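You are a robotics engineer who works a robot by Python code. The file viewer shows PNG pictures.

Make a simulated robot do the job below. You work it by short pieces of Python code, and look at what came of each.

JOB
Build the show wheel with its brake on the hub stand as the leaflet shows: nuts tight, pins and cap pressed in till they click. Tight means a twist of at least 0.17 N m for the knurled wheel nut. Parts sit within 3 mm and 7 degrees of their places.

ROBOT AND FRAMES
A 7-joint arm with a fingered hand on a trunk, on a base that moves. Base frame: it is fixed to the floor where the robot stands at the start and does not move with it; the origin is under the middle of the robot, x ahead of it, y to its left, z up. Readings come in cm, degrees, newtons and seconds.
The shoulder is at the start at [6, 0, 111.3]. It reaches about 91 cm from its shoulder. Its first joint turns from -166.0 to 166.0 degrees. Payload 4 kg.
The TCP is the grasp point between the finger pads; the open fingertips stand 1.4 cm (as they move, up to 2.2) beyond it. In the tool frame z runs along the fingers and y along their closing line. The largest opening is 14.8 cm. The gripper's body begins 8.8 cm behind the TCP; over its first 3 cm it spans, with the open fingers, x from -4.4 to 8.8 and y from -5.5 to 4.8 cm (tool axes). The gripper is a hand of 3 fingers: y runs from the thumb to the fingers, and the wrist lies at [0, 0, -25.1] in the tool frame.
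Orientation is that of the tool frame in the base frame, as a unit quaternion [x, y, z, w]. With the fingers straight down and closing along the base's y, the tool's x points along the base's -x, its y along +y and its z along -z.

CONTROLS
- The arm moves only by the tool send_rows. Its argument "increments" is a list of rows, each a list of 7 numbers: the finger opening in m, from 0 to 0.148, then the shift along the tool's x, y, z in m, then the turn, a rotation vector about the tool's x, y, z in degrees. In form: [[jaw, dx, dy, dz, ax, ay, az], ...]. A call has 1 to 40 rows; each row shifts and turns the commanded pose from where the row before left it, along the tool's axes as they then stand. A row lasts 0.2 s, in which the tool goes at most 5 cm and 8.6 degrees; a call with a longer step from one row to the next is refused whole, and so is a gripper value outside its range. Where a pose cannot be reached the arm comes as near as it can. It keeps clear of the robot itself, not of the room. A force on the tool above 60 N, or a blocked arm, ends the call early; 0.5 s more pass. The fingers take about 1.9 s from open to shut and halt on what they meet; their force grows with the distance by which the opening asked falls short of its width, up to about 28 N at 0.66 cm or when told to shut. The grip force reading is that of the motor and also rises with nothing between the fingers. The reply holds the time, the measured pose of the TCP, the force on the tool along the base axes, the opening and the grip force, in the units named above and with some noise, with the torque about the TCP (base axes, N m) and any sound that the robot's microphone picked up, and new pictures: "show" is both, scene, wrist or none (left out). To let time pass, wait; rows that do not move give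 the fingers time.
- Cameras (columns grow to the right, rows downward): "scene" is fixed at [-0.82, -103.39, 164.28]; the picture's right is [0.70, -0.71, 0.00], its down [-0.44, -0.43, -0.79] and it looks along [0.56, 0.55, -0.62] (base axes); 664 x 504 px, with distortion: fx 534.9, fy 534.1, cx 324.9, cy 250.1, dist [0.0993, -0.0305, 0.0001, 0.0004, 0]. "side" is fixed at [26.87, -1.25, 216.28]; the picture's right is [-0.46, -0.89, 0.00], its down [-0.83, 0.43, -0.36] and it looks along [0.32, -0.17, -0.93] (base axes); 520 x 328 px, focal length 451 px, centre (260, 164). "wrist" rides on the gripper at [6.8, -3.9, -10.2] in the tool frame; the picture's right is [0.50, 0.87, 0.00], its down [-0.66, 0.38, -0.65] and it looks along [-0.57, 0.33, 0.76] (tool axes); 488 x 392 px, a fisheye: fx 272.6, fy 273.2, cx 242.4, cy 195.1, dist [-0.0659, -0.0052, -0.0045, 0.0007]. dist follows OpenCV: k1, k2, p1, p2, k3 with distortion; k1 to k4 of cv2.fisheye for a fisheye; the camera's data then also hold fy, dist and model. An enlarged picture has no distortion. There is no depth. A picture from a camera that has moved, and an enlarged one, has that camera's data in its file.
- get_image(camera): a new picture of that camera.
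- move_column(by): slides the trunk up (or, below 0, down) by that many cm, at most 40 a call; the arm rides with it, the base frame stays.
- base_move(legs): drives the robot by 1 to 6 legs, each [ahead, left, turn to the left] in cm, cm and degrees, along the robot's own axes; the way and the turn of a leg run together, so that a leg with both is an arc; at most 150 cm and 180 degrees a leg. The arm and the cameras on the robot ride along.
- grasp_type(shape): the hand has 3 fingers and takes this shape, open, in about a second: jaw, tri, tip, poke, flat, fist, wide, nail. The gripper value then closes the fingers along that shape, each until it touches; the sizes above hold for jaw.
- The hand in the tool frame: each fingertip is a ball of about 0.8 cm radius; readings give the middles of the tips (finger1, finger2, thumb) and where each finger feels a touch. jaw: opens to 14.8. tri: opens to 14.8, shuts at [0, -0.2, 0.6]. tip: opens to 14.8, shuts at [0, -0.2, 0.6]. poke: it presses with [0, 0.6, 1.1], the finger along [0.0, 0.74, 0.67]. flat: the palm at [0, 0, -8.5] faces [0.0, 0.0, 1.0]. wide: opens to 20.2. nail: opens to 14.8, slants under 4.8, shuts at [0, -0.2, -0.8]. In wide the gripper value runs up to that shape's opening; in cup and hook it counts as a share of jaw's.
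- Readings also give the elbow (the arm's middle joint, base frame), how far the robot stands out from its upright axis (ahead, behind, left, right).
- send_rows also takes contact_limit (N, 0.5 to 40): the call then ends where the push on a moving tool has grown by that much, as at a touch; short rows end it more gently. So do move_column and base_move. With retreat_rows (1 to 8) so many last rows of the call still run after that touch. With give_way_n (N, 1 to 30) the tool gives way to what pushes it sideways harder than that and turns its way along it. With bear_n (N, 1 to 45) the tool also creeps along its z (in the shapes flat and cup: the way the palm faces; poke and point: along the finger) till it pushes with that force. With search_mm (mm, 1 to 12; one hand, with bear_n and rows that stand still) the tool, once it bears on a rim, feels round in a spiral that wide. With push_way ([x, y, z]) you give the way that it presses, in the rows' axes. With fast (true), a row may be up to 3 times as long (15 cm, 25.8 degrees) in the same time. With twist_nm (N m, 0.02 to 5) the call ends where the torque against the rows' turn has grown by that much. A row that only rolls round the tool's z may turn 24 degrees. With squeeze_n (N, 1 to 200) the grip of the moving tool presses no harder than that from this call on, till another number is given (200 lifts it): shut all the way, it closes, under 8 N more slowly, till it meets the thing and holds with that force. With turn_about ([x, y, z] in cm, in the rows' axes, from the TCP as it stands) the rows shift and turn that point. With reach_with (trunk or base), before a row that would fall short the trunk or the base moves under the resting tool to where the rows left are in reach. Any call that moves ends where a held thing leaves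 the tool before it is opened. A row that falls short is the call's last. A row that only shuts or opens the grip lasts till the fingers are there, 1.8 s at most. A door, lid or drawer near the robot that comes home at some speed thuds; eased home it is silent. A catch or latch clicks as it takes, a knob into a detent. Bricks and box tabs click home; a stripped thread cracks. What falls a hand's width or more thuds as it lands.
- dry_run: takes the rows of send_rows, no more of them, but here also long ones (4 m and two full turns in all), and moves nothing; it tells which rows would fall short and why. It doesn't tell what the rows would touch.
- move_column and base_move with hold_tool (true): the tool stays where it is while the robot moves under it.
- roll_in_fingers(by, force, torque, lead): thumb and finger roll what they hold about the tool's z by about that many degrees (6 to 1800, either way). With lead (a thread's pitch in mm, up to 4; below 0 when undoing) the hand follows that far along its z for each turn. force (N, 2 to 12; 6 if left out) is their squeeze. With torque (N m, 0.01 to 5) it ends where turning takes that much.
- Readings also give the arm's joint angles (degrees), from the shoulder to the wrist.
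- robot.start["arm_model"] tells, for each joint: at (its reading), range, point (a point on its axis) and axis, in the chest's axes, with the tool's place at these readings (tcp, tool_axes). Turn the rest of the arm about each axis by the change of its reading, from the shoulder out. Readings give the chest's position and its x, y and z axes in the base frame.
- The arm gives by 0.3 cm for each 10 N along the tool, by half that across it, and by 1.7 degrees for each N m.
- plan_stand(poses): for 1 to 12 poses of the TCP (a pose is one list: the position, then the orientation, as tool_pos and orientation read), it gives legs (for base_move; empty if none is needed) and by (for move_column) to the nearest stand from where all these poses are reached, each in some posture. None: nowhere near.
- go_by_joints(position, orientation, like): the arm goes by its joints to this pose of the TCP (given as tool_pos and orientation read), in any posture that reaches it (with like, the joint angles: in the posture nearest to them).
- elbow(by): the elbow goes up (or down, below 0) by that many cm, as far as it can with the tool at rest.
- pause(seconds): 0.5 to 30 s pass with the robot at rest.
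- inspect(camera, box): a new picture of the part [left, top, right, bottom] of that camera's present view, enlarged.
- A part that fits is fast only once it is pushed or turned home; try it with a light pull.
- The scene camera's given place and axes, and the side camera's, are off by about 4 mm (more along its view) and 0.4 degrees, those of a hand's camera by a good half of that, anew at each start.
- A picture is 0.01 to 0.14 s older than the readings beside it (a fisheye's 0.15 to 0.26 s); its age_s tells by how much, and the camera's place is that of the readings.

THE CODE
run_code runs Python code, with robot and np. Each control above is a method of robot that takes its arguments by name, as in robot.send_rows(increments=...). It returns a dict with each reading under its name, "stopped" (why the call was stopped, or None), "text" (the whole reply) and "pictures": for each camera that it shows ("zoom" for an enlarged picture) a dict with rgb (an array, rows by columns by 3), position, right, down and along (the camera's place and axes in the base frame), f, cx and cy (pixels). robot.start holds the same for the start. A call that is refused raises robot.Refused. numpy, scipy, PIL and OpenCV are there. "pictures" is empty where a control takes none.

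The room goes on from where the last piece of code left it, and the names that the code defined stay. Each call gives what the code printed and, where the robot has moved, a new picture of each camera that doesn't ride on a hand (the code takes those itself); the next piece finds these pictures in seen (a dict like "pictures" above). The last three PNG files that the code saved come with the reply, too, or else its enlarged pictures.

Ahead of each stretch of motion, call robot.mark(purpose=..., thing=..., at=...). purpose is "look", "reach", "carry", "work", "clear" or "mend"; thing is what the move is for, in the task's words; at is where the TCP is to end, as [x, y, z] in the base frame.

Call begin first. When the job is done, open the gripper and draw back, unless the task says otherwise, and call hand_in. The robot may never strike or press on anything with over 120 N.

Request:
begin()

```text
The code runs in /workdir/runs/start0.
t: 0.0
tool_pos: [14.67, -39.44, 115.56]
orientation: [-0.001, 1.0, 0.0, 0.0]
wrist_force: [-0.9, -0.2, 0.0]
wrist_torque: [0.0, -0.02, 0.02]
gripper_width: 14.78
finger_force: 0.0
shape: jaw
fingertips: [[7.05, 4.12, 0.55], [-7.11, 4.06, 0.63], [0.07, -8.17, 0.61]]
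joint angles: [-40.6, -43.3, -80.3, 95.1, -42.6, 92.9, -128.8]
elbow: [-8.88, -17.54, 136.23]
trunk travel left (down, up): [-54.8, 4.2]
robot x, y, heading: [-0.03, 0.04, 0.1]
stands out: [26.1, 28.5, 31.5, 48.7]
chest position: [-0.01, -0.1, 111.43]
chest axes: [[1.0, 0.0, 0.0001], [0.0, 1.0, 0.0], [-0.0001, 0.0, 1.0]]
at 0 s; pictures: scene, side
```

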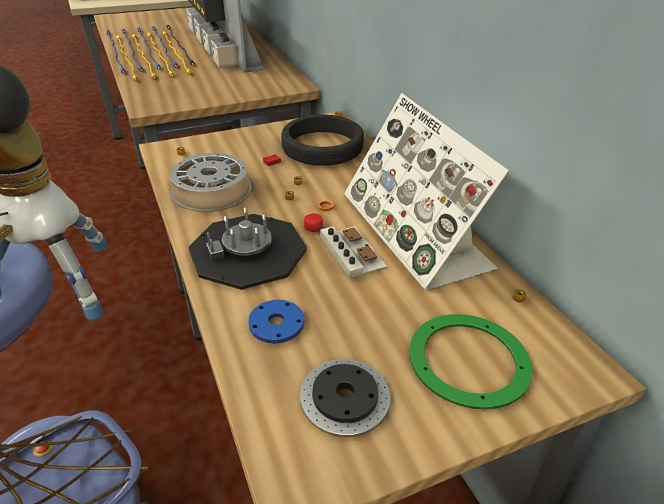

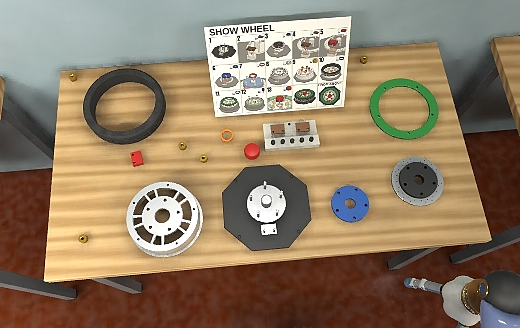

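```python
import numpy as np
from PIL import Image
print(robot.start.keys())
print(robot.start['arm_model'])
print(robot.start['text'])
r=robot.inspect(camera='side', box=[195,5,365,125])
print(r['text']); print({k:(v if k!='rgb' else v.shape) for k,v in r['pictures']['zoom'].items()})
r=robot.inspect(camera='scene', box=[335,85,515,295])
print({k:(v if k!='rgb' else v.shape) for k,v in r['pictures']['zoom'].items()})
```

```text
dict_keys(['stopped', 'text', 't', 'tool_pos', 'orientation', 'wrist_force', 'wrist_torque', 'gripper_width', 'finger_force', 'shape', 'fingertips', 'joint angles', 'elbow', 'trunk travel left (down, up)', 'robot x, y, heading', 'stands out', 'chest position', 'chest axes', 'pictures', 'arm_model'])
{'at': [-40.64, -43.33, -80.26, 95.06, -42.63, 92.92, -128.77], 'range': [[-164.0, 164.0], [-84.0, 118.0], [-147.0, 147.0], [2.0, 147.0], [-164.0, 164.0], [-115.0, 115.0], [-172.0, 172.0]], 'point': [[6.01, 0.0, -16.17], [6.01, 0.01, 0.02], [0.75, -4.51, 7.37], [-8.83, -17.47, 24.93], [-2.43, -25.79, 28.15], [14.69, -39.55, 29.28], [14.69, -39.55, 22.28]], 'axis': [[-0.0001, 0.0, -1.0], [-0.6513, 0.7588, 0.0], [-0.5206, -0.4469, 0.7275], [0.4339, 0.5954, 0.6762], [0.7784, -0.6256, 0.0515], [0.6265, 0.7794, -0.0003], [0.0001, -0.0005, -1.0]], 'slides': [False, False, False, False, False, False, False], 'tcp': [14.69, -39.56, 4.21], 'tool_axes': [[-1.0, 0.0004, -0.0001], [0.0004, 1.0, -0.0005], [0.0001, -0.0005, -1.0]]}
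t: 0.0
tool_pos: [14.67, -39.44, 115.56]
orientation: [-0.001, 1.0, 0.0, 0.0]
wrist_force: [-0.9, -0.2, 0.0]
wrist_torque: [0.0, -0.02, 0.02]
gripper_width: 14.78
finger_force: 0.0
shape: jaw
fingertips: [[7.05, 4.12, 0.55], [-7.11, 4.06, 0.63], [0.07, -8.17, 0.61]]
joint angles: [-40.6, -43.3, -80.3, 95.1, -42.6, 92.9, -128.8]
elbow: [-8.88, -17.54, 136.23]
trunk travel left (down, up): [-54.8, 4.2]
robot x, y, heading: [-0.03, 0.04, 0.1]
stands out: [26.1, 28.5, 31.5, 48.7]
chest position: [-0.01, -0.1, 111.43]
chest axes: [[1.0, 0.0, 0.0001], [0.0, 1.0, 0.0], [-0.0001, 0.0, 1.0]]
2.73 times; it has an f, cx and cy of its own
{'position': array([ 26.87,  -1.25, 216.28]), 'right': array([-0.4642, -0.8857,  0.    ]), 'down': array([-0.8268,  0.4333, -0.3587]), 'along': array([ 0.3177, -0.1665, -0.9334]), 'f': 1231.6, 'cx': 205.3, 'cy': 434.6, 'age_s': 0.041, 'rgb': (328, 520, 3)}
{'position': array([  -0.82, -103.39,  164.28]), 'right': array([ 0.7   , -0.7141,  0.    ]), 'down': array([-0.4397, -0.431 , -0.788 ]), 'along': array([ 0.5628,  0.5516, -0.6156]), 'f': 1291.8, 'cx': 93.2, 'cy': 395.7, 'age_s': 0.04, 'rgb': (504, 664, 3)}
at 0 s; pictures: 002_zoom.png, 003_zoom.png
```

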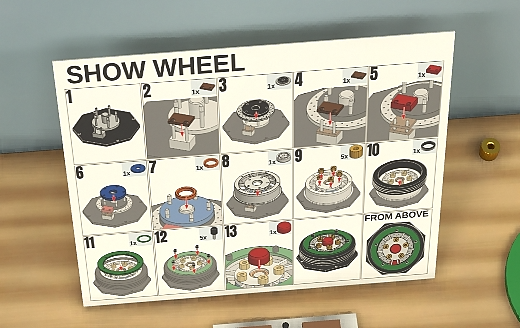

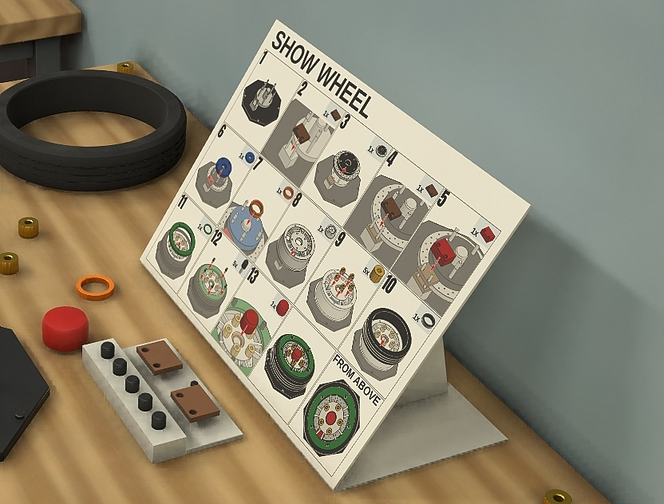

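```python
def zoom(cam, box, name=None, scale=1):
    r=robot.inspect(camera=cam, box=[int(b) for b in box])
    p=r['pictures']['zoom']
    if name:
        im=Image.fromarray(p['rgb'])
        if scale!=1: im=im.resize((int(im.width*scale),int(im.height*scale)),Image.LANCZOS)
        im.save(name)
    return p
a=zoom('side',[205,28,285,78],'a.png',2)
b=zoom('side',[275,22,355,72],'b.png',2)
c=zoom('side',[205,68,285,118],'c.png',2)
print(a['f'])
```

```text
2928.8
at 0 s; pictures: a.png, b.png, c.png
```

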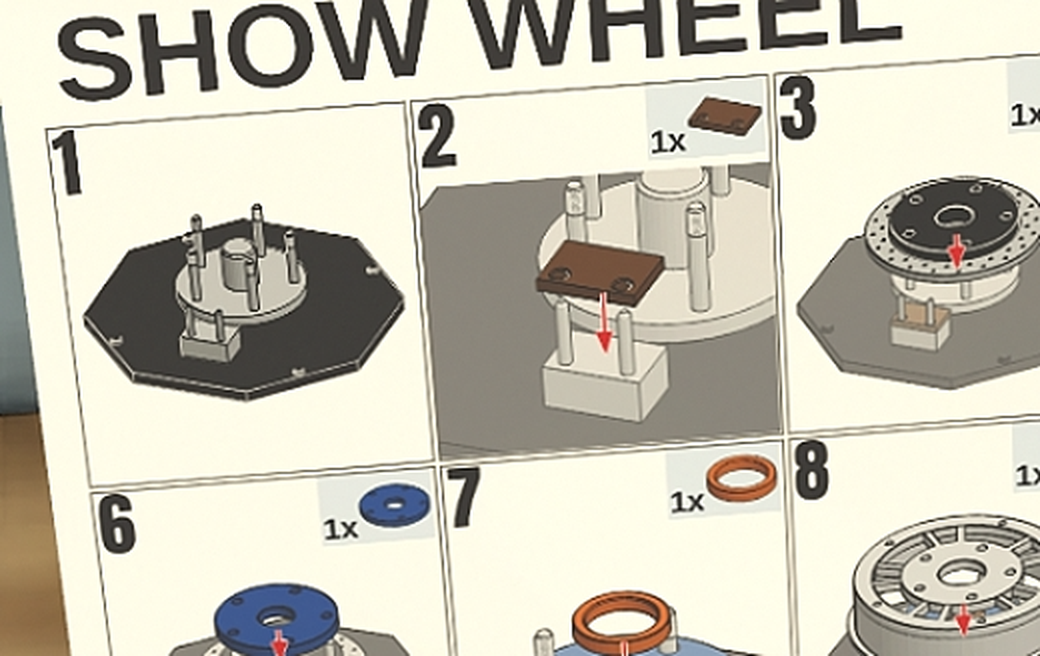

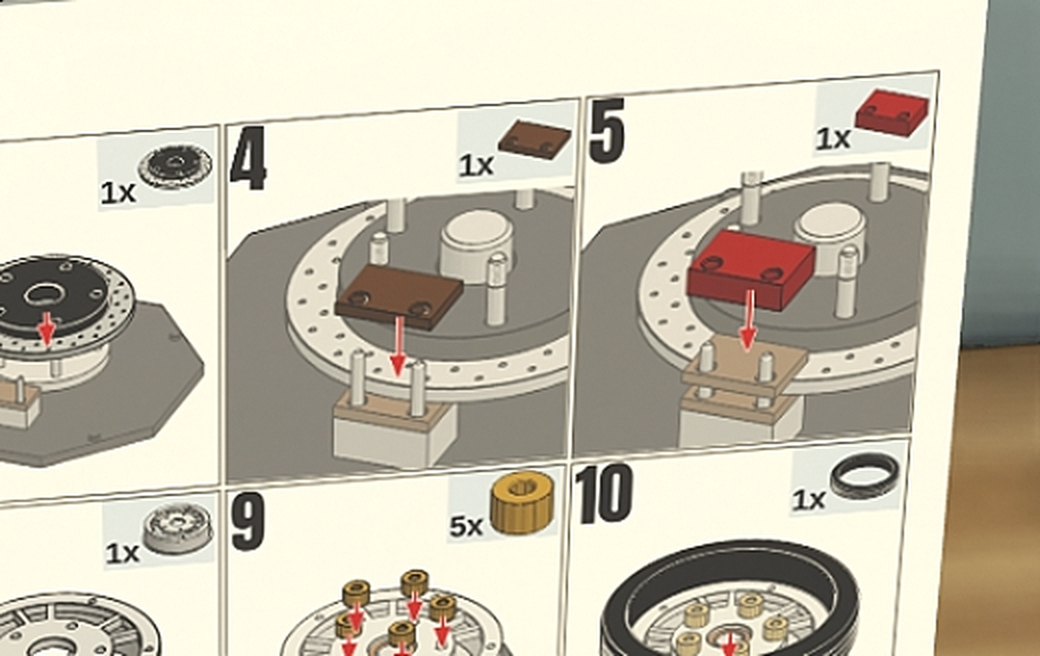

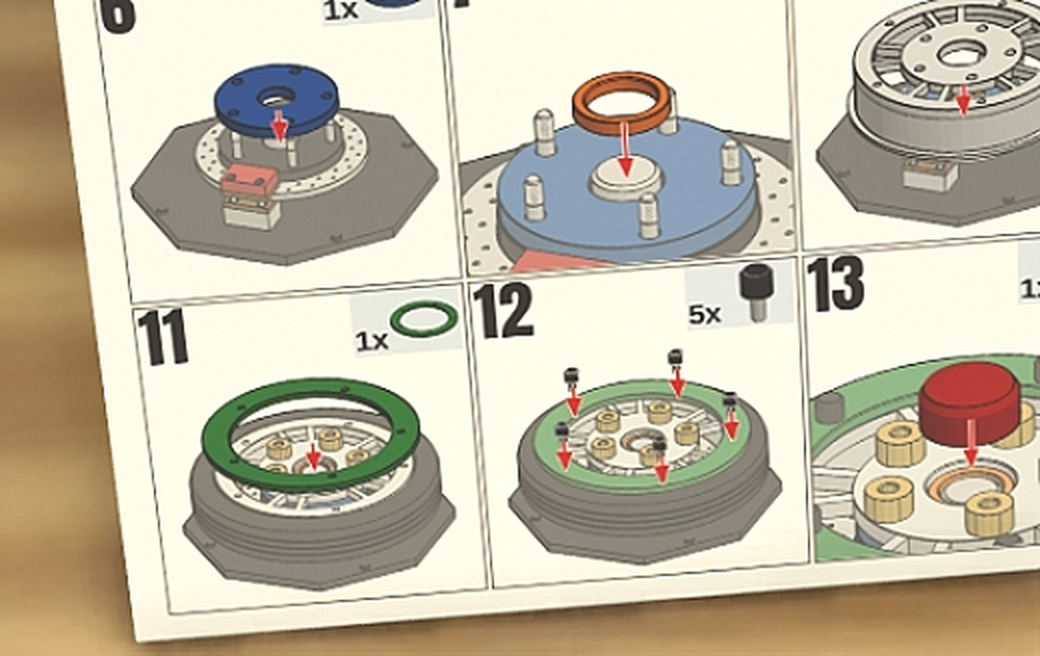

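```python
a=zoom('side',[275,62,355,112],'a.png',2)
b=zoom('side',[215,160,315,255],'b.png',2)
c=zoom('side',[240,112,326,166],'c.png',2)
```

```text
at 0 s; pictures: a.png, b.png, c.png
```

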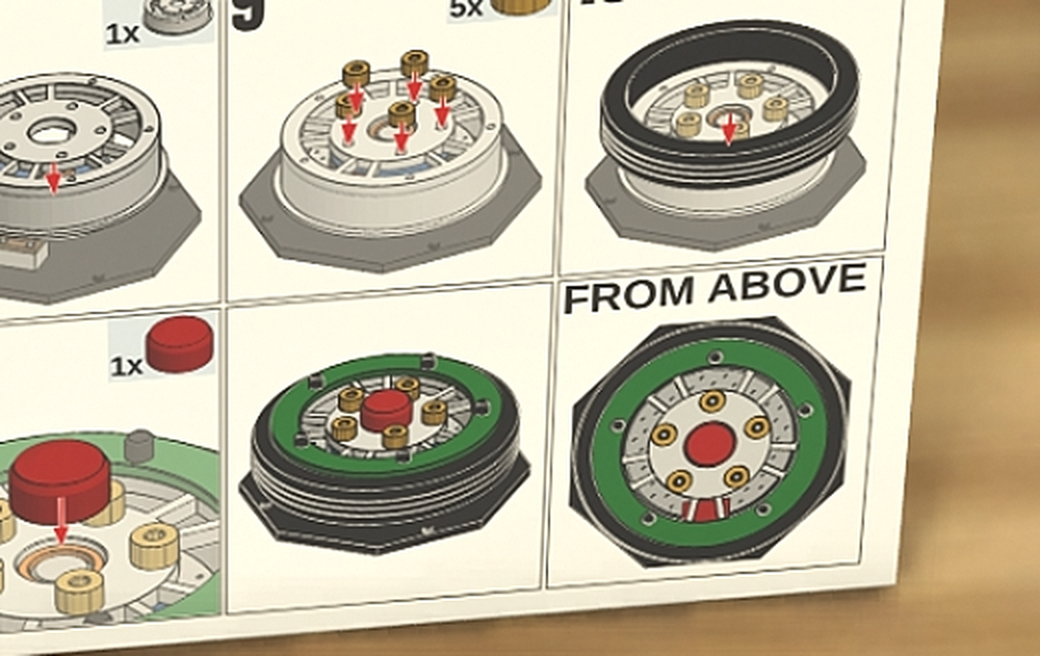

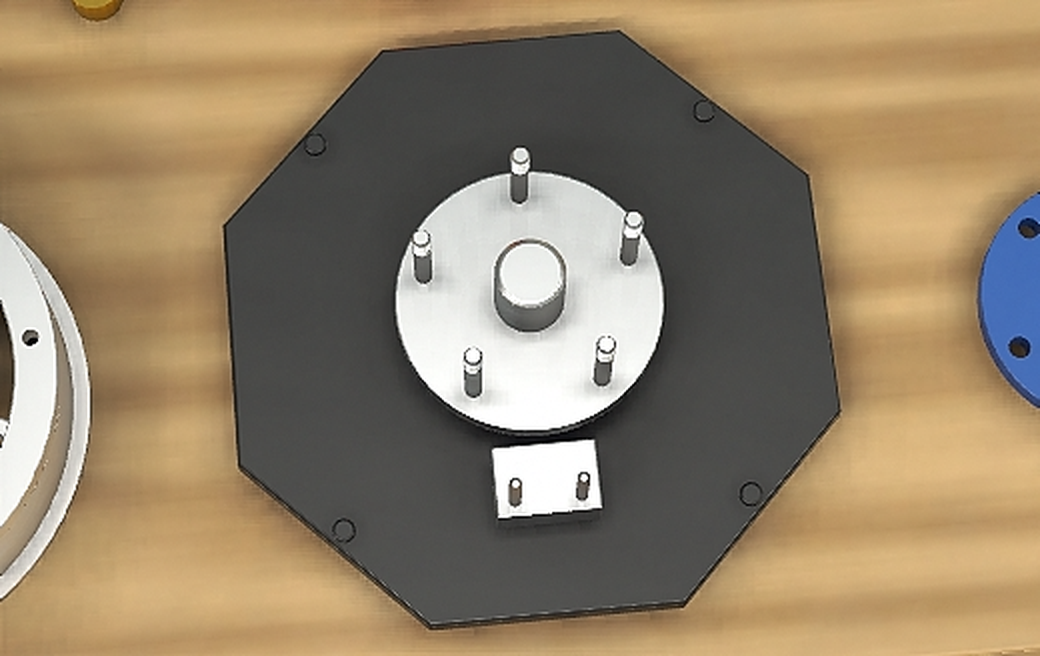

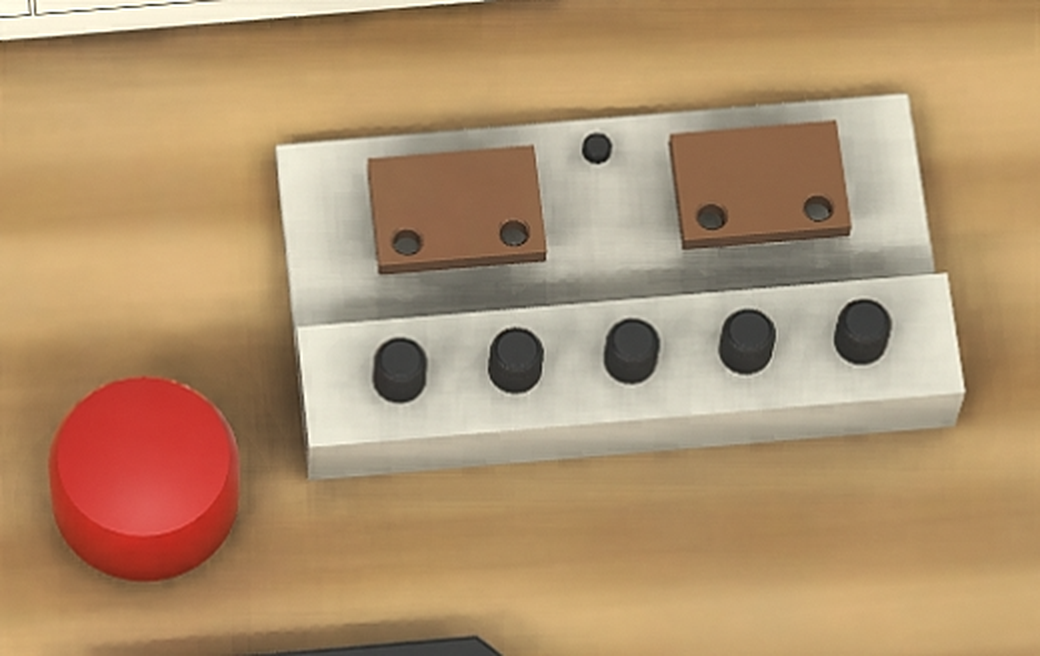

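```python
a=zoom('scene',[185,195,310,290],'a.png',1.6)
b=zoom('scene',[290,195,400,280],'b.png',1.6)
c=zoom('scene',[155,135,275,225],'c.png',1.6)
```

```text
at 0 s; pictures: a.png, b.png, c.png
```

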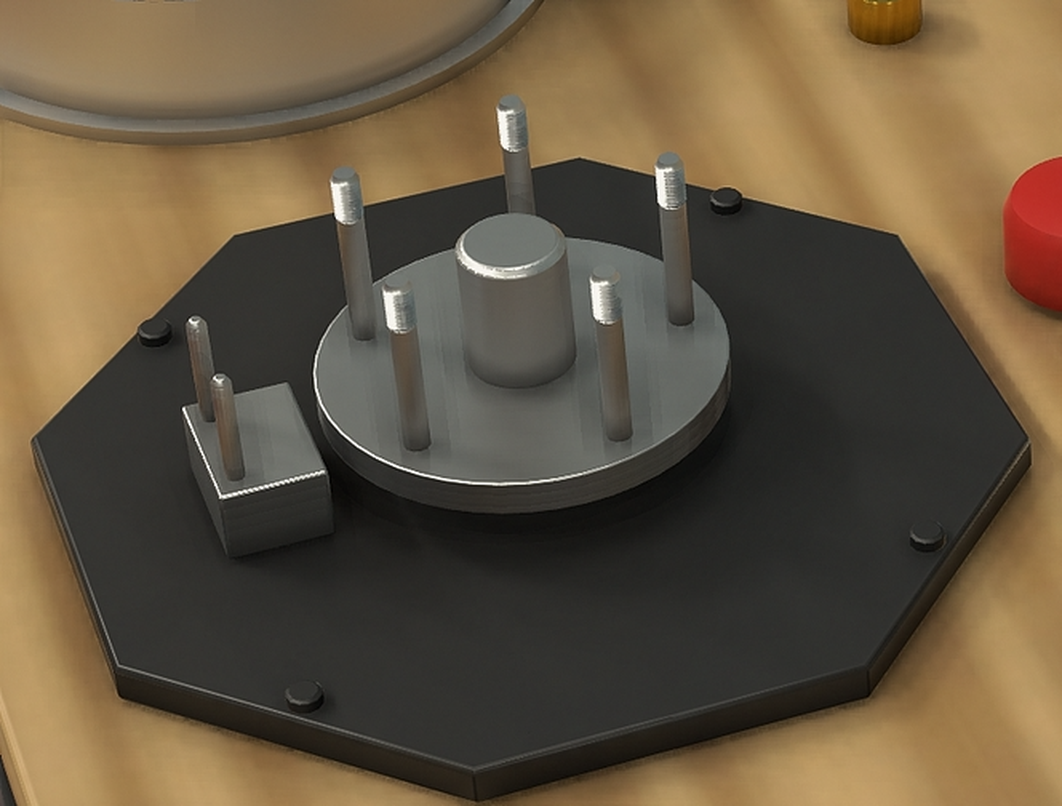

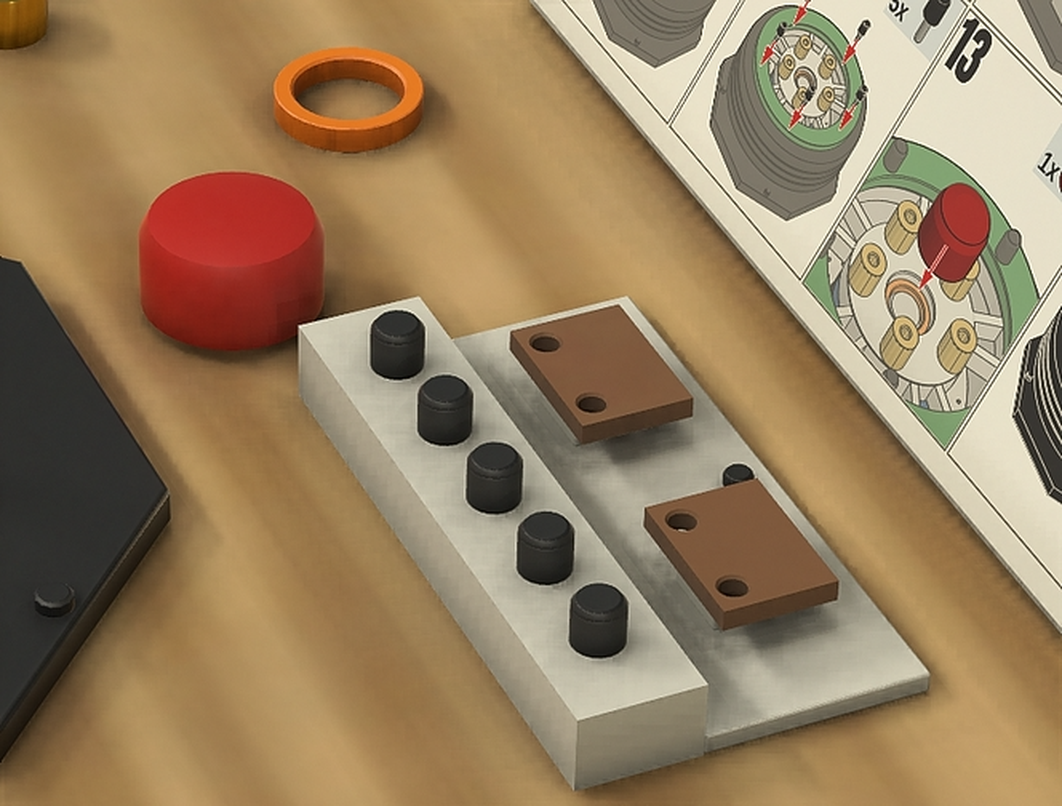

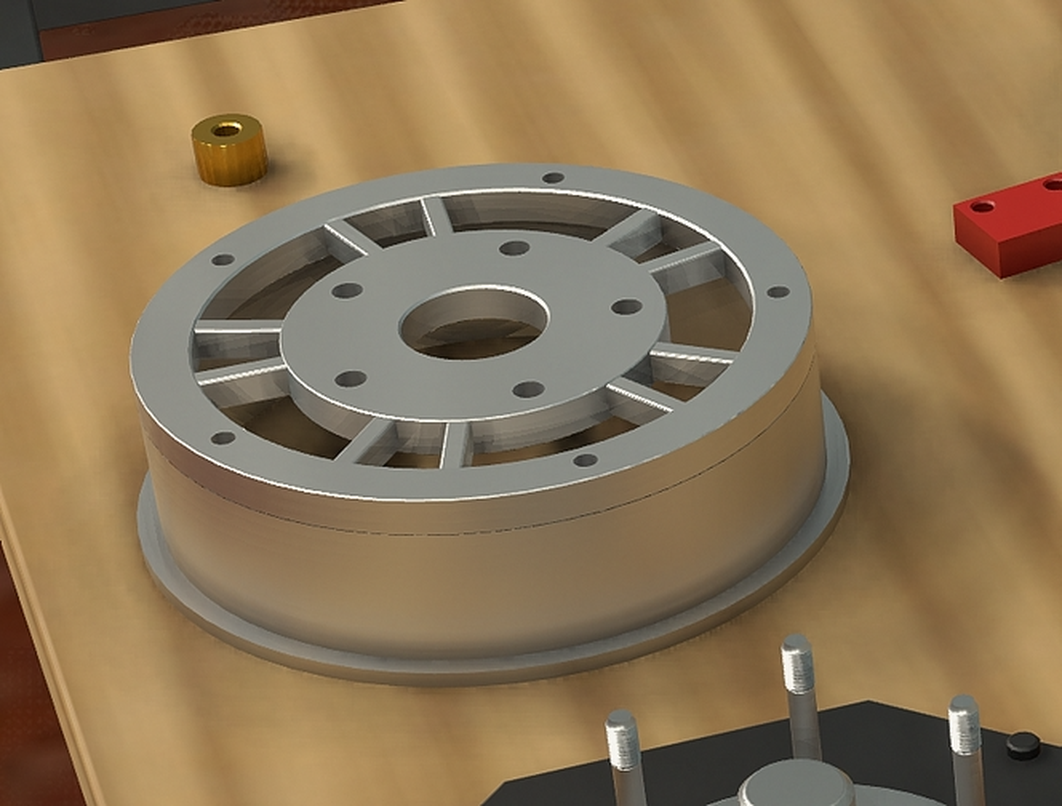

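```python
a=zoom('scene',[290,350,400,440],'a.png',1.6)
b=zoom('scene',[400,305,540,415],'b.png',1.6)
c=zoom('scene',[255,100,375,190],'c.png',1.6)
```

```text
at 0 s; pictures: a.png, b.png, c.png
```

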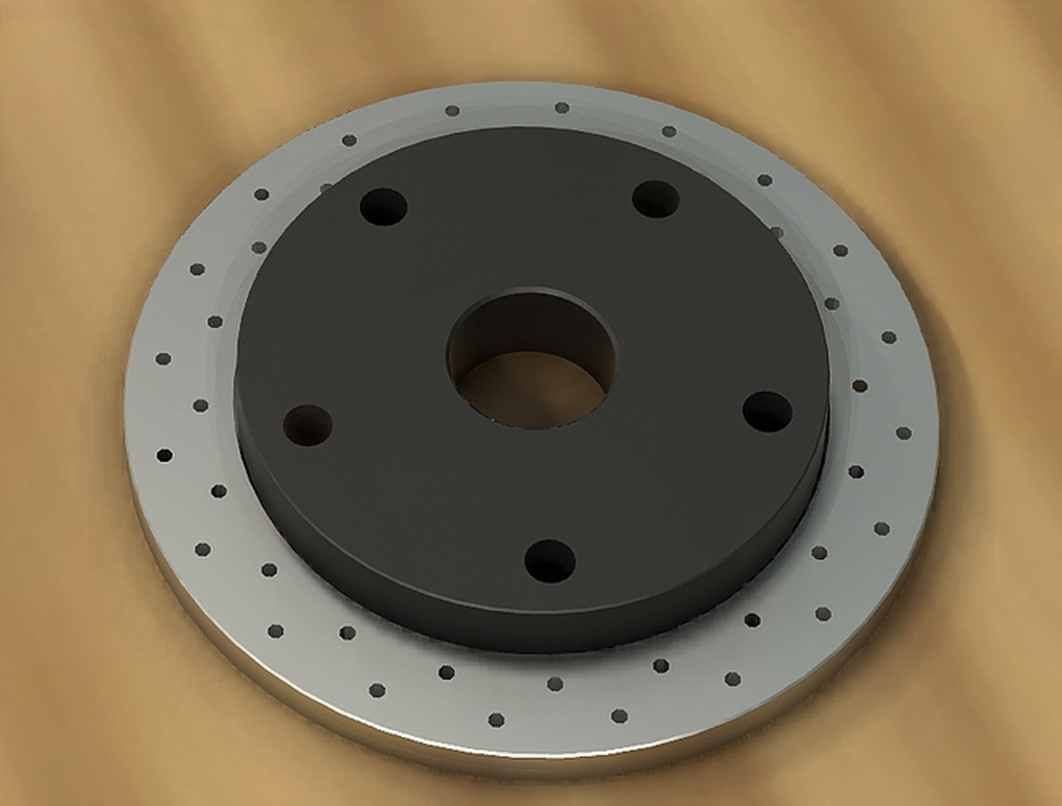

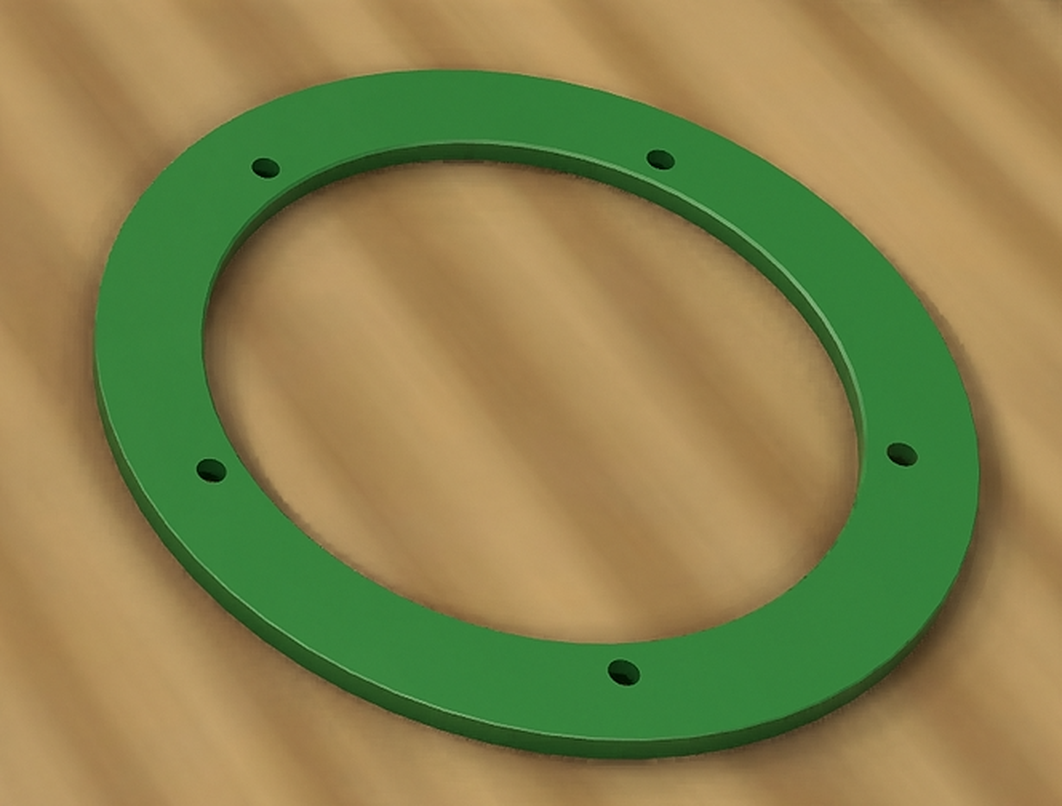

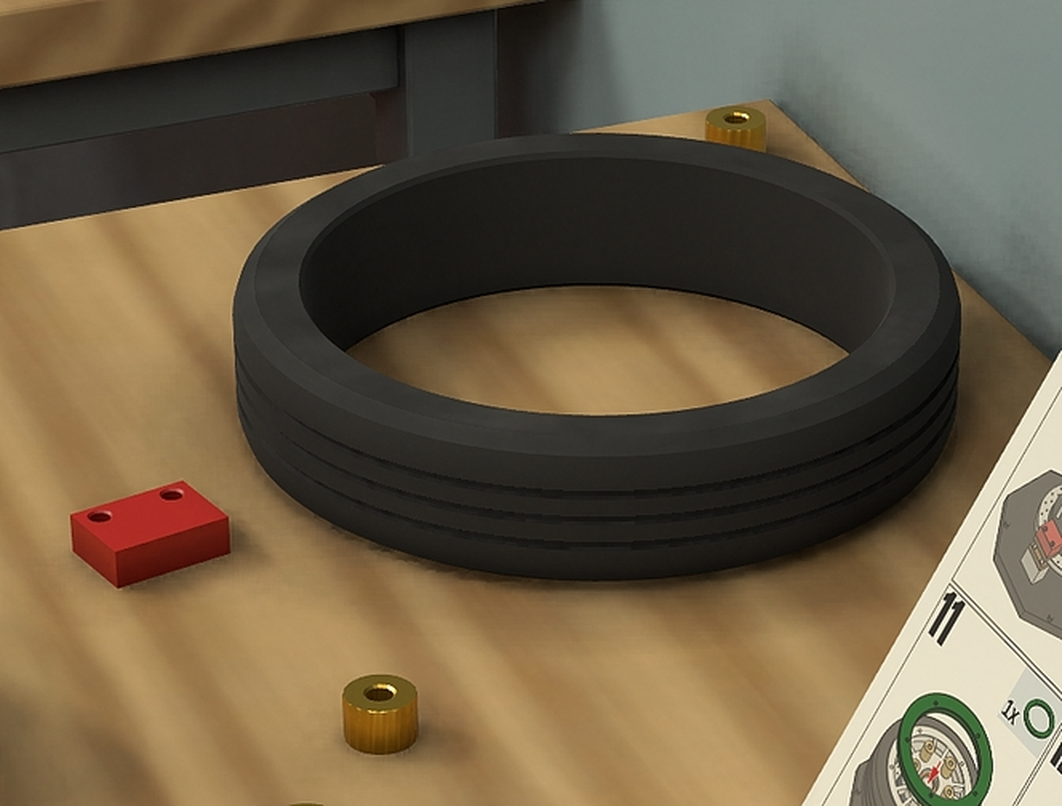

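```python
a=zoom('side',[325,150,455,232],'a.png',2)
b=zoom('side',[55,62,215,175],'b.png',2)
c=zoom('side',[70,172,210,262],'c.png',2)
```

```text
at 0 s; pictures: a.png, b.png, c.png
```

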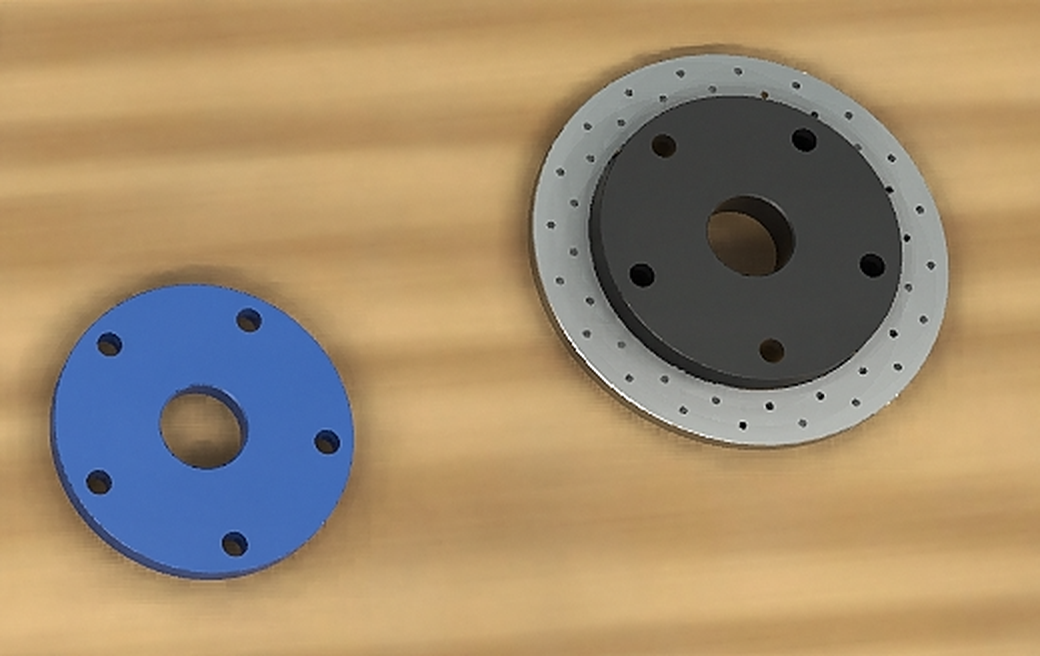

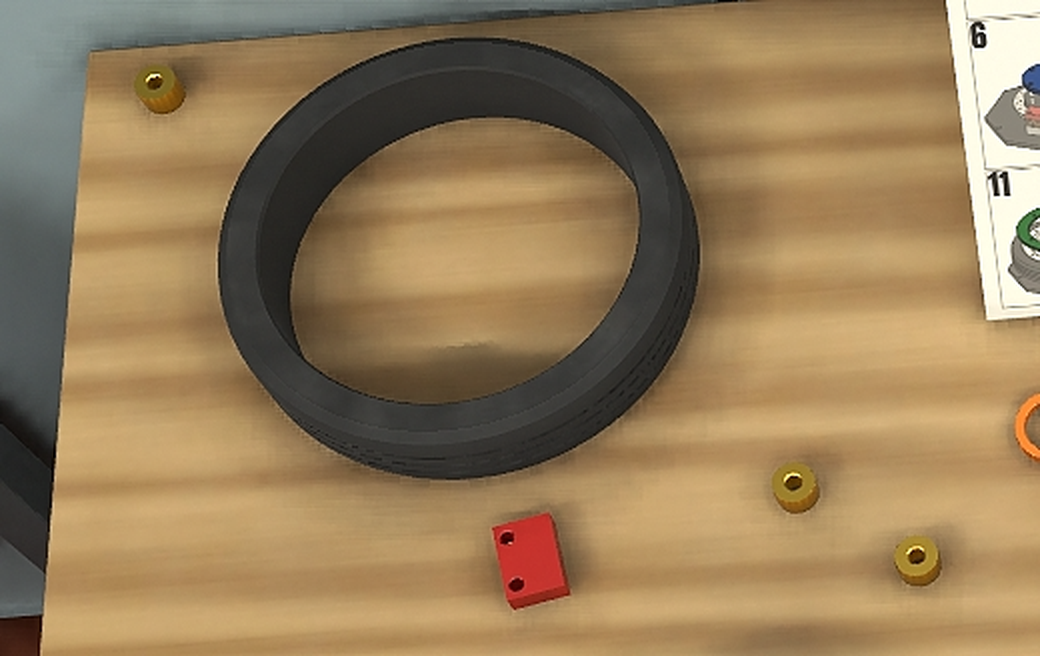

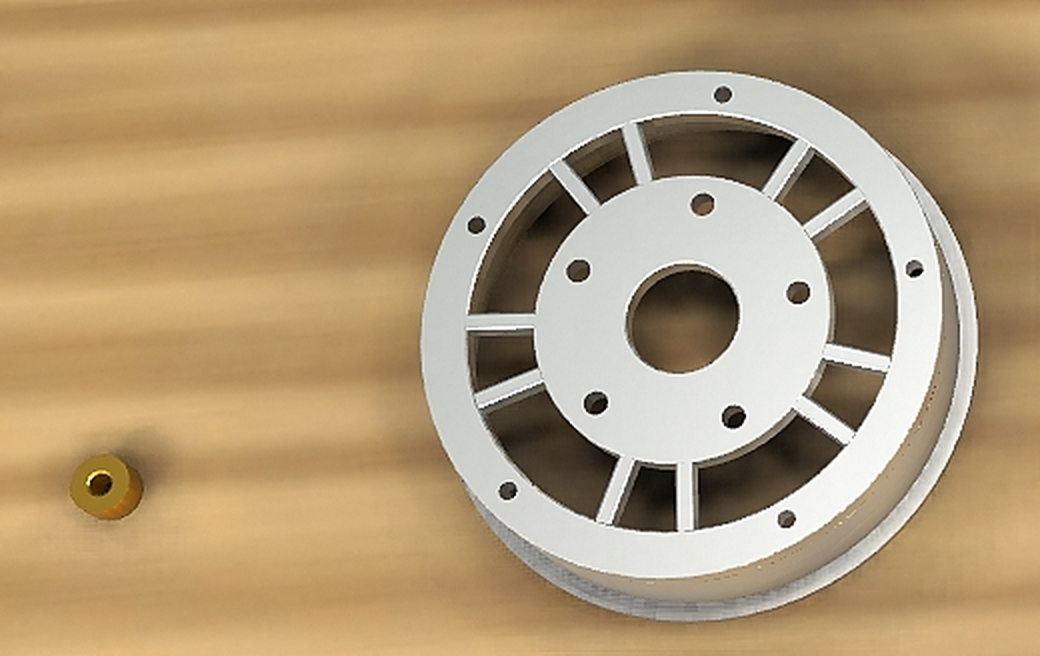

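```python
src = r'''
import numpy as np, cv2
from PIL import Image, ImageDraw
from scipy.spatial.transform import Rotation as Rot
from scipy.optimize import least_squares
from scipy.ndimage import map_coordinates, gaussian_filter
CORR={'scene':np.zeros(6),'side':np.zeros(6),'wrist':np.zeros(6)}   # dpos (cam axes, cm), rotvec (cam axes, deg)
def camRT(p,corr=None):
    R=np.array([p['right'],p['down'],p['along']],float).T
    u,s,vt=np.linalg.svd(R); R=u@vt
    c=(corr or CORR)[p['cam']]
    return R@Rot.from_rotvec(np.radians(c[3:6])).as_matrix(), np.array(p['position'],float)+R@c[:3]
def proj(p,X,corr=None):
    R,t=camRT(p,corr); Y=(np.asarray(X,float)-t)@R
    x=Y[...,0]/Y[...,2]; y=Y[...,1]/Y[...,2]
    if p.get('dist') is not None:
        d=p['dist']
        if 'fish' in str(p.get('model','')):
            r=np.hypot(x,y); th=np.arctan2(np.hypot(Y[...,0],Y[...,1]),Y[...,2]); rr=np.hypot(Y[...,0],Y[...,1])+1e-12
            td=th*(1+d[0]*th**2+d[1]*th**4+d[2]*th**6+d[3]*th**8); x=Y[...,0]/rr*td; y=Y[...,1]/rr*td
        else:
            r2=x*x+y*y; k=1+d[0]*r2+d[1]*r2**2+d[4]*r2**3
            x,y=x*k+2*d[2]*x*y+d[3]*(r2+2*x*x), y*k+d[2]*(r2+2*y*y)+2*d[3]*x*y
    return np.stack([p['f']*x+p['cx']-0.5,p.get('fy',p['f'])*y+p['cy']-0.5],-1)
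def ray(p,uv,corr=None):
    R,t=camRT(p,corr); uv=np.asarray(uv,float)
    x=(uv[...,0]+0.5-p['cx'])/p['f']; y=(uv[...,1]+0.5-p['cy'])/p.get('fy',p['f'])
    if p.get('dist') is not None:
        d=p['dist']
        if 'fish' in str(p.get('model','')):
            td=np.hypot(x,y)+1e-12; th=td.copy()
            for i in range(20): th=td/(1+d[0]*th**2+d[1]*th**4+d[2]*th**6+d[3]*th**8)
            v=np.stack([x/td*np.sin(th),y/td*np.sin(th),np.cos(th)],-1); return t,v@R.T
        else:
            x0,y0=x,y
            for i in range(20):
                r2=x*x+y*y; k=1+d[0]*r2+d[1]*r2**2+d[4]*r2**3
                x=(x0-(2*d[2]*x*y+d[3]*(r2+2*x*x)))/k; y=(y0-(d[2]*(r2+2*y*y)+2*d[3]*x*y))/k
    v=np.stack([x,y,np.ones_like(x)],-1); v/=np.linalg.norm(v,axis=-1,keepdims=True)
    return t,v@R.T
def onz(p,uv,z,corr=None):
    t,v=ray(p,uv,corr); return t+v*((z-t[2])/v[...,2])[...,None]
def tri(obs,corr=None):
    A=np.zeros((3,3)); b=np.zeros(3); L=[]
    for p,uv in obs:
        t,v=ray(p,uv,corr); M=np.eye(3)-np.outer(v,v); A+=M; b+=M@t; L.append((M,t))
    X=np.linalg.solve(A,b); return X,[float(np.linalg.norm(M@(X-t))) for M,t in L]
'''
open('/workdir/lib1.py','w').write(src); exec(src)
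def zoom(cam, box, name=None, scale=1):
    r=robot.inspect(camera=cam, box=[int(round(b)) for b in box])
    p=dict(r['pictures']['zoom']); p['cam']=cam
    if name: save(p['rgb'],name,scale)
    return p
def save(rgb,name,scale=1):
    im=Image.fromarray(np.asarray(rgb).astype(np.uint8))
    if scale!=1: im=im.resize((int(im.width*scale),int(im.height*scale)),Image.LANCZOS)
    im.save(name)
def full(cam):
    p=dict(robot.get_image(camera=cam)['pictures'][cam]); p['cam']=cam; return p
S0=full('scene'); D0=full('side'); W0=full('wrist')
for p in (S0,D0,W0): print({k:(v if k!='rgb' else v.shape) for k,v in p.items()})
pts={'boss':((246,223),(266,199)),'blue':((276,319),(350,203)),'disc':((345,390),(419,179)),'rim':((208,171),(162,215)),
'green':((470,358),(404,108)),'cap':((313,218),(251,149)),'oring':((326,204),(226.5,135)),'cal':((272,158),(136,157)),'nutA':((297.5,178.5),(182,145)),'nutB':((289.5,193),(203,157)),'nutC':((180.5,149.5),(83.5,237)),'nutD':((338,113.5),(72.5,76)),'nutE':((519,293),(364,59)),'tyre':((322,131),(123,102))}
for k,(a,b) in pts.items():
    X,e=tri([(S0,a),(D0,b)]); print(k,X.round(1),np.round(e,2))
save(W0['rgb'],'w.png',2)
```

```text
{'position': array([  -0.82, -103.39,  164.28]), 'right': array([ 0.7   , -0.7141,  0.    ]), 'down': array([-0.4397, -0.431 , -0.788 ]), 'along': array([ 0.5628,  0.5516, -0.6156]), 'f': 534.9, 'cx': 324.9, 'cy': 250.1, 'fy': 534.1, 'dist': array([ 0.0993, -0.0305,  0.0001,  0.0004,  0.    ]), 'model': 'radial', 'age_s': 0.04, 'rgb': (504, 664, 3), 'cam': 'scene'}
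{'position': array([ 26.87,  -1.25, 216.28]), 'right': array([-0.4642, -0.8857,  0.    ]), 'down': array([-0.8268,  0.4333, -0.3587]), 'along': array([ 0.3177, -0.1665, -0.9334]), 'f': 450.6, 'cx': 260.0, 'cy': 164.0, 'age_s': 0.041, 'rgb': (328, 520, 3), 'cam': 'side'}
{'position': array([  7.89, -43.44, 125.7 ]), 'right': array([-4.995e-01,  8.663e-01, -2.000e-04]), 'down': array([0.6552, 0.378 , 0.6542]), 'along': array([ 0.5668,  0.3266, -0.7564]), 'f': 272.6, 'cx': 242.4, 'cy': 195.1, 'fy': 273.2, 'dist': array([-0.0659, -0.0052, -0.0045,  0.0007]), 'model': 'fisheye', 'age_s': 0.218, 'rgb': (392, 488, 3), 'cam': 'wrist'}
boss [ 58.5 -19.9  93.2] [0.14 0.14]
blue [ 47.3 -42.5  86.3] [0.04 0.04]
disc [ 43.9 -64.7  87.1] [0.08 0.08]
rim [68.3  8.3 91.6] [0.01 0.01]
green [ 66.8 -75.5  85.3] [0.05 0.05]
cap [ 76. -24.  88.] [0.03 0.03]
oring [ 84.8 -19.8  86.1] [0.2 0.2]
cal [90.7  8.5 86.9] [0.13 0.13]
nutA [87.7 -5.8 86.9] [0.12 0.12]
nutB [81.  -9.9 87. ] [0.07 0.07]
nutC [74.2 31.3 87.4] [0. 0.]
nutD [127.6  16.2  86.8] [0.2 0.2]
nutE [ 88.3 -73.5  86.4] [0.11 0.11]
tyre [108.1   4.7  90.8] [0.23 0.23]
at 0 s; pictures: w.png
```

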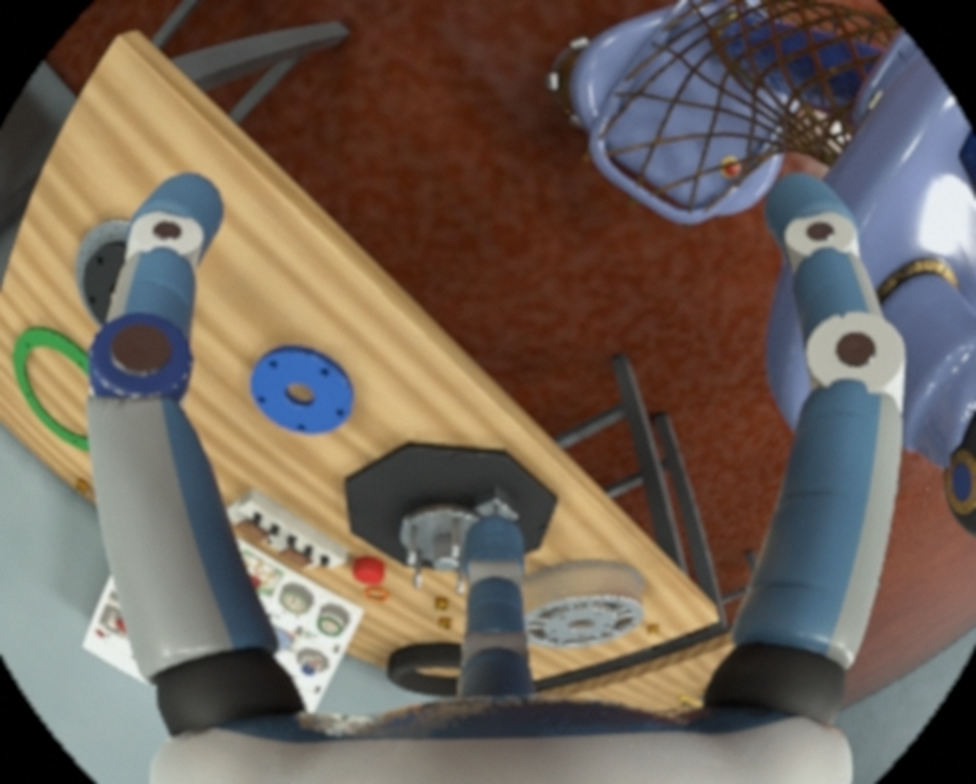

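```python
src2 = r'''
def look(cam,X,half,name=None,scale=1):
    """enlarged picture round the 3D point X, half = half height in cm"""
    base={'scene':S0,'side':D0}.get(cam)
    if base is None: base=full('wrist')
    uv=proj(base,np.array(X,float))+0.5; R,t=camRT(base); d=np.linalg.norm(np.array(X)-t)
    H,W=base['rgb'].shape[:2]
    h=max(half/d*base['f'],H/12); w=h*W/H
    b=np.array([uv[0]-w,uv[1]-h,uv[0]+w,uv[1]+h])
    b[[0,2]]+=max(0,-b[0])-max(0,b[2]-W); b[[1,3]]+=max(0,-b[1])-max(0,b[3]-H)
    b=np.clip(b,0,[W,H,W,H])
    return zoom(cam,b,name,scale)
def circ(c,r,a0=0,a1=360,n=48):
    a=np.radians(a0+(a1-a0)*(np.arange(n)+0.5)/n); c=np.asarray(c,float)
    return c+r*np.stack([np.cos(a),np.sin(a),0*a],-1), np.stack([-np.sin(a),np.cos(a),0*a],-1)
def seg(A,B,n=12,m=0.1):
    A=np.asarray(A,float);B=np.asarray(B,float); s=np.linspace(m,1-m,n)[:,None]
    return A+(B-A)*s, np.tile((B-A)/np.linalg.norm(B-A),(n,1))
def cat(L): return np.concatenate([l[0] for l in L]),np.concatenate([l[1] for l in L])
def edges(p,X,T,w,sig=0.8,corr=None,thr=4):
    if p.get('_sig')!=sig: p['_g']=np.stack([gaussian_filter(p['rgb'][...,i].astype(float),sig) for i in range(3)]); p['_sig']=sig
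    uv=proj(p,X,corr); t=proj(p,X+0.01*T,corr)-uv; t/=np.linalg.norm(t,axis=1,keepdims=True)+1e-12; n=np.stack([t[:,1],-t[:,0]],-1)
    s=np.arange(-w-0.5,w+0.51,0.25); P=uv[:,None]+n[:,None]*s[None,:,None]
    I=0
    for o in (-1,0,1):
        Q=P+t[:,None]*o*0.8
        I=I+np.stack([map_coordinates(g,[Q[...,1],Q[...,0]],order=1,mode='nearest') for g in p['_g']],-1)/3
    G=np.linalg.norm(I[:,4:]-I[:,:-4],axis=-1); ss=s[2:-2]
    Gw=G*(1-0.35*(ss/w)**2)
    k=Gw.argmax(1); ar=np.arange(len(k)); ok=(k>0)&(k<len(ss)-1)&(G[ar,k]>thr); k=np.clip(k,1,len(ss)-2)
    # centroid of the peak
    m=(np.abs(ss[None]-ss[k][:,None])<=1.5)*np.clip(G-0.6*G[ar,k][:,None],0,None)
    d=(m*ss).sum(1)/(m.sum(1)+1e-9)
    H,W=p['rgb'].shape[:2]; ok&=(uv[:,0]>2)&(uv[:,0]<W-3)&(uv[:,1]>2)&(uv[:,1]<H-3)
    return uv+n*d[:,None],n,ok
def fit(model,x0,pics,ws=(8,4,2.5,2),prior=None,corr=None,verbose=True,fs=0.4,thr=4):
    """model(x,p)->(X,T)"""
    x=np.array(x0,float)
    for w in ws:
        E=[edges(p,*model(x,p),w,corr=corr,thr=thr) for p in pics]
        def res(y):
            r=[(((proj(p,model(y,p)[0],corr)-e)*n).sum(1))[ok] for p,(e,n,ok) in zip(pics,E)]
            if prior is not None: r.append((y-np.array(x0))/np.array(prior)*0.3)
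            return np.concatenate(r)
        s=least_squares(res,x,loss='cauchy',f_scale=max(fs,w/6)); x=s.x
    info=[]
    for p,(e,n,ok) in zip(pics,E):
        r=(((proj(p,model(x,p)[0],corr)-e)*n).sum(1))[ok]; info.append((p['cam'],int(ok.sum()),len(ok),round(float(np.median(np.abs(r))),2) if len(r) else None))
    if verbose: print(np.round(x,3),info)
    fit.E=E
    return x
def overlay(p,X,name=None,scale=2,col=(255,0,255),crop=None,corr=None):
    im=Image.fromarray(p['rgb']).resize((int(p['rgb'].shape[1]*scale),int(p['rgb'].shape[0]*scale)),Image.LANCZOS); d=ImageDraw.Draw(im)
    if X is not None and len(X):
        for u,v in (proj(p,np.asarray(X),corr)+0.5)*scale-0.5: d.ellipse([u-1,v-1,u+1,v+1],fill=col)
    if crop: im=im.crop([int(c*scale) for c in crop])
    if name: im.save(name)
    return im
def sheet(ims,name,cols=2):
    ims=[Image.fromarray(i) if isinstance(i,np.ndarray) else i for i in ims]
    w=max(i.width for i in ims); h=max(i.height for i in ims); rows=(len(ims)+cols-1)//cols
    o=Image.new('RGB',(w*cols,h*rows))
    for k,i in enumerate(ims): o.paste(i,((k%cols)*w,(k//cols)*h))
    o.save(name)
def pol(c,r,a,z=None):
    return np.array([c[0]+r*np.cos(np.radians(a)),c[1]+r*np.sin(np.radians(a)),c[2] if z is None else z])
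'''
open('/workdir/lib2.py','w').write(src2); exec(src2)
P={}
C0={'hub':([57,-19,91],7.5),'blue':([47.3,-42.5,86.3],7),'disc':([43.9,-64.7,87.1],8.5),'rim':([68.3,8.3,90],11),'green':([66.8,-75.5,85.3],11),'cap':([76,-24,87],4),'oring':([84.8,-19.8,86],4),'cal':([90.7,8.5,86.5],4),
'nutA':([87.7,-5.8,86.5],3),'nutB':([81,-9.9,86.5],3),'nutC':([74.2,31.3,87],3),'nutD':([127.6,16.2,86.5],3),'nutE':([88.3,-73.5,86],3),'tyre':([108.1,4.7,89],13),'tray':([76,-37,87],7)}
for k,(X,h) in C0.items():
    P[k]={c:look(c,X,h) for c in ('scene','side')}
    print(k,[round(P[k][c]['f']) for c in P[k]])
save(P['hub']['scene']['rgb'],'a.png',2); save(P['hub']['side']['rgb'],'b.png',2); save(P['blue']['scene']['rgb'],'c.png',2)
```

```text
hub [3210, 2724]
blue [3210, 2687]
disc [2879, 2687]
rim [3219, 1986]
green [2490, 2309]
cap [3203, 2687]
oring [3203, 2724]
cal [3228, 2687]
nutA [3206, 2687]
nutB [3216, 2687]
nutC [3225, 2687]
nutD [3243, 2687]
nutE [3234, 2693]
tyre [3238, 1905]
tray [3206, 2724]
at 0 s; pictures: a.png, b.png, c.png
```

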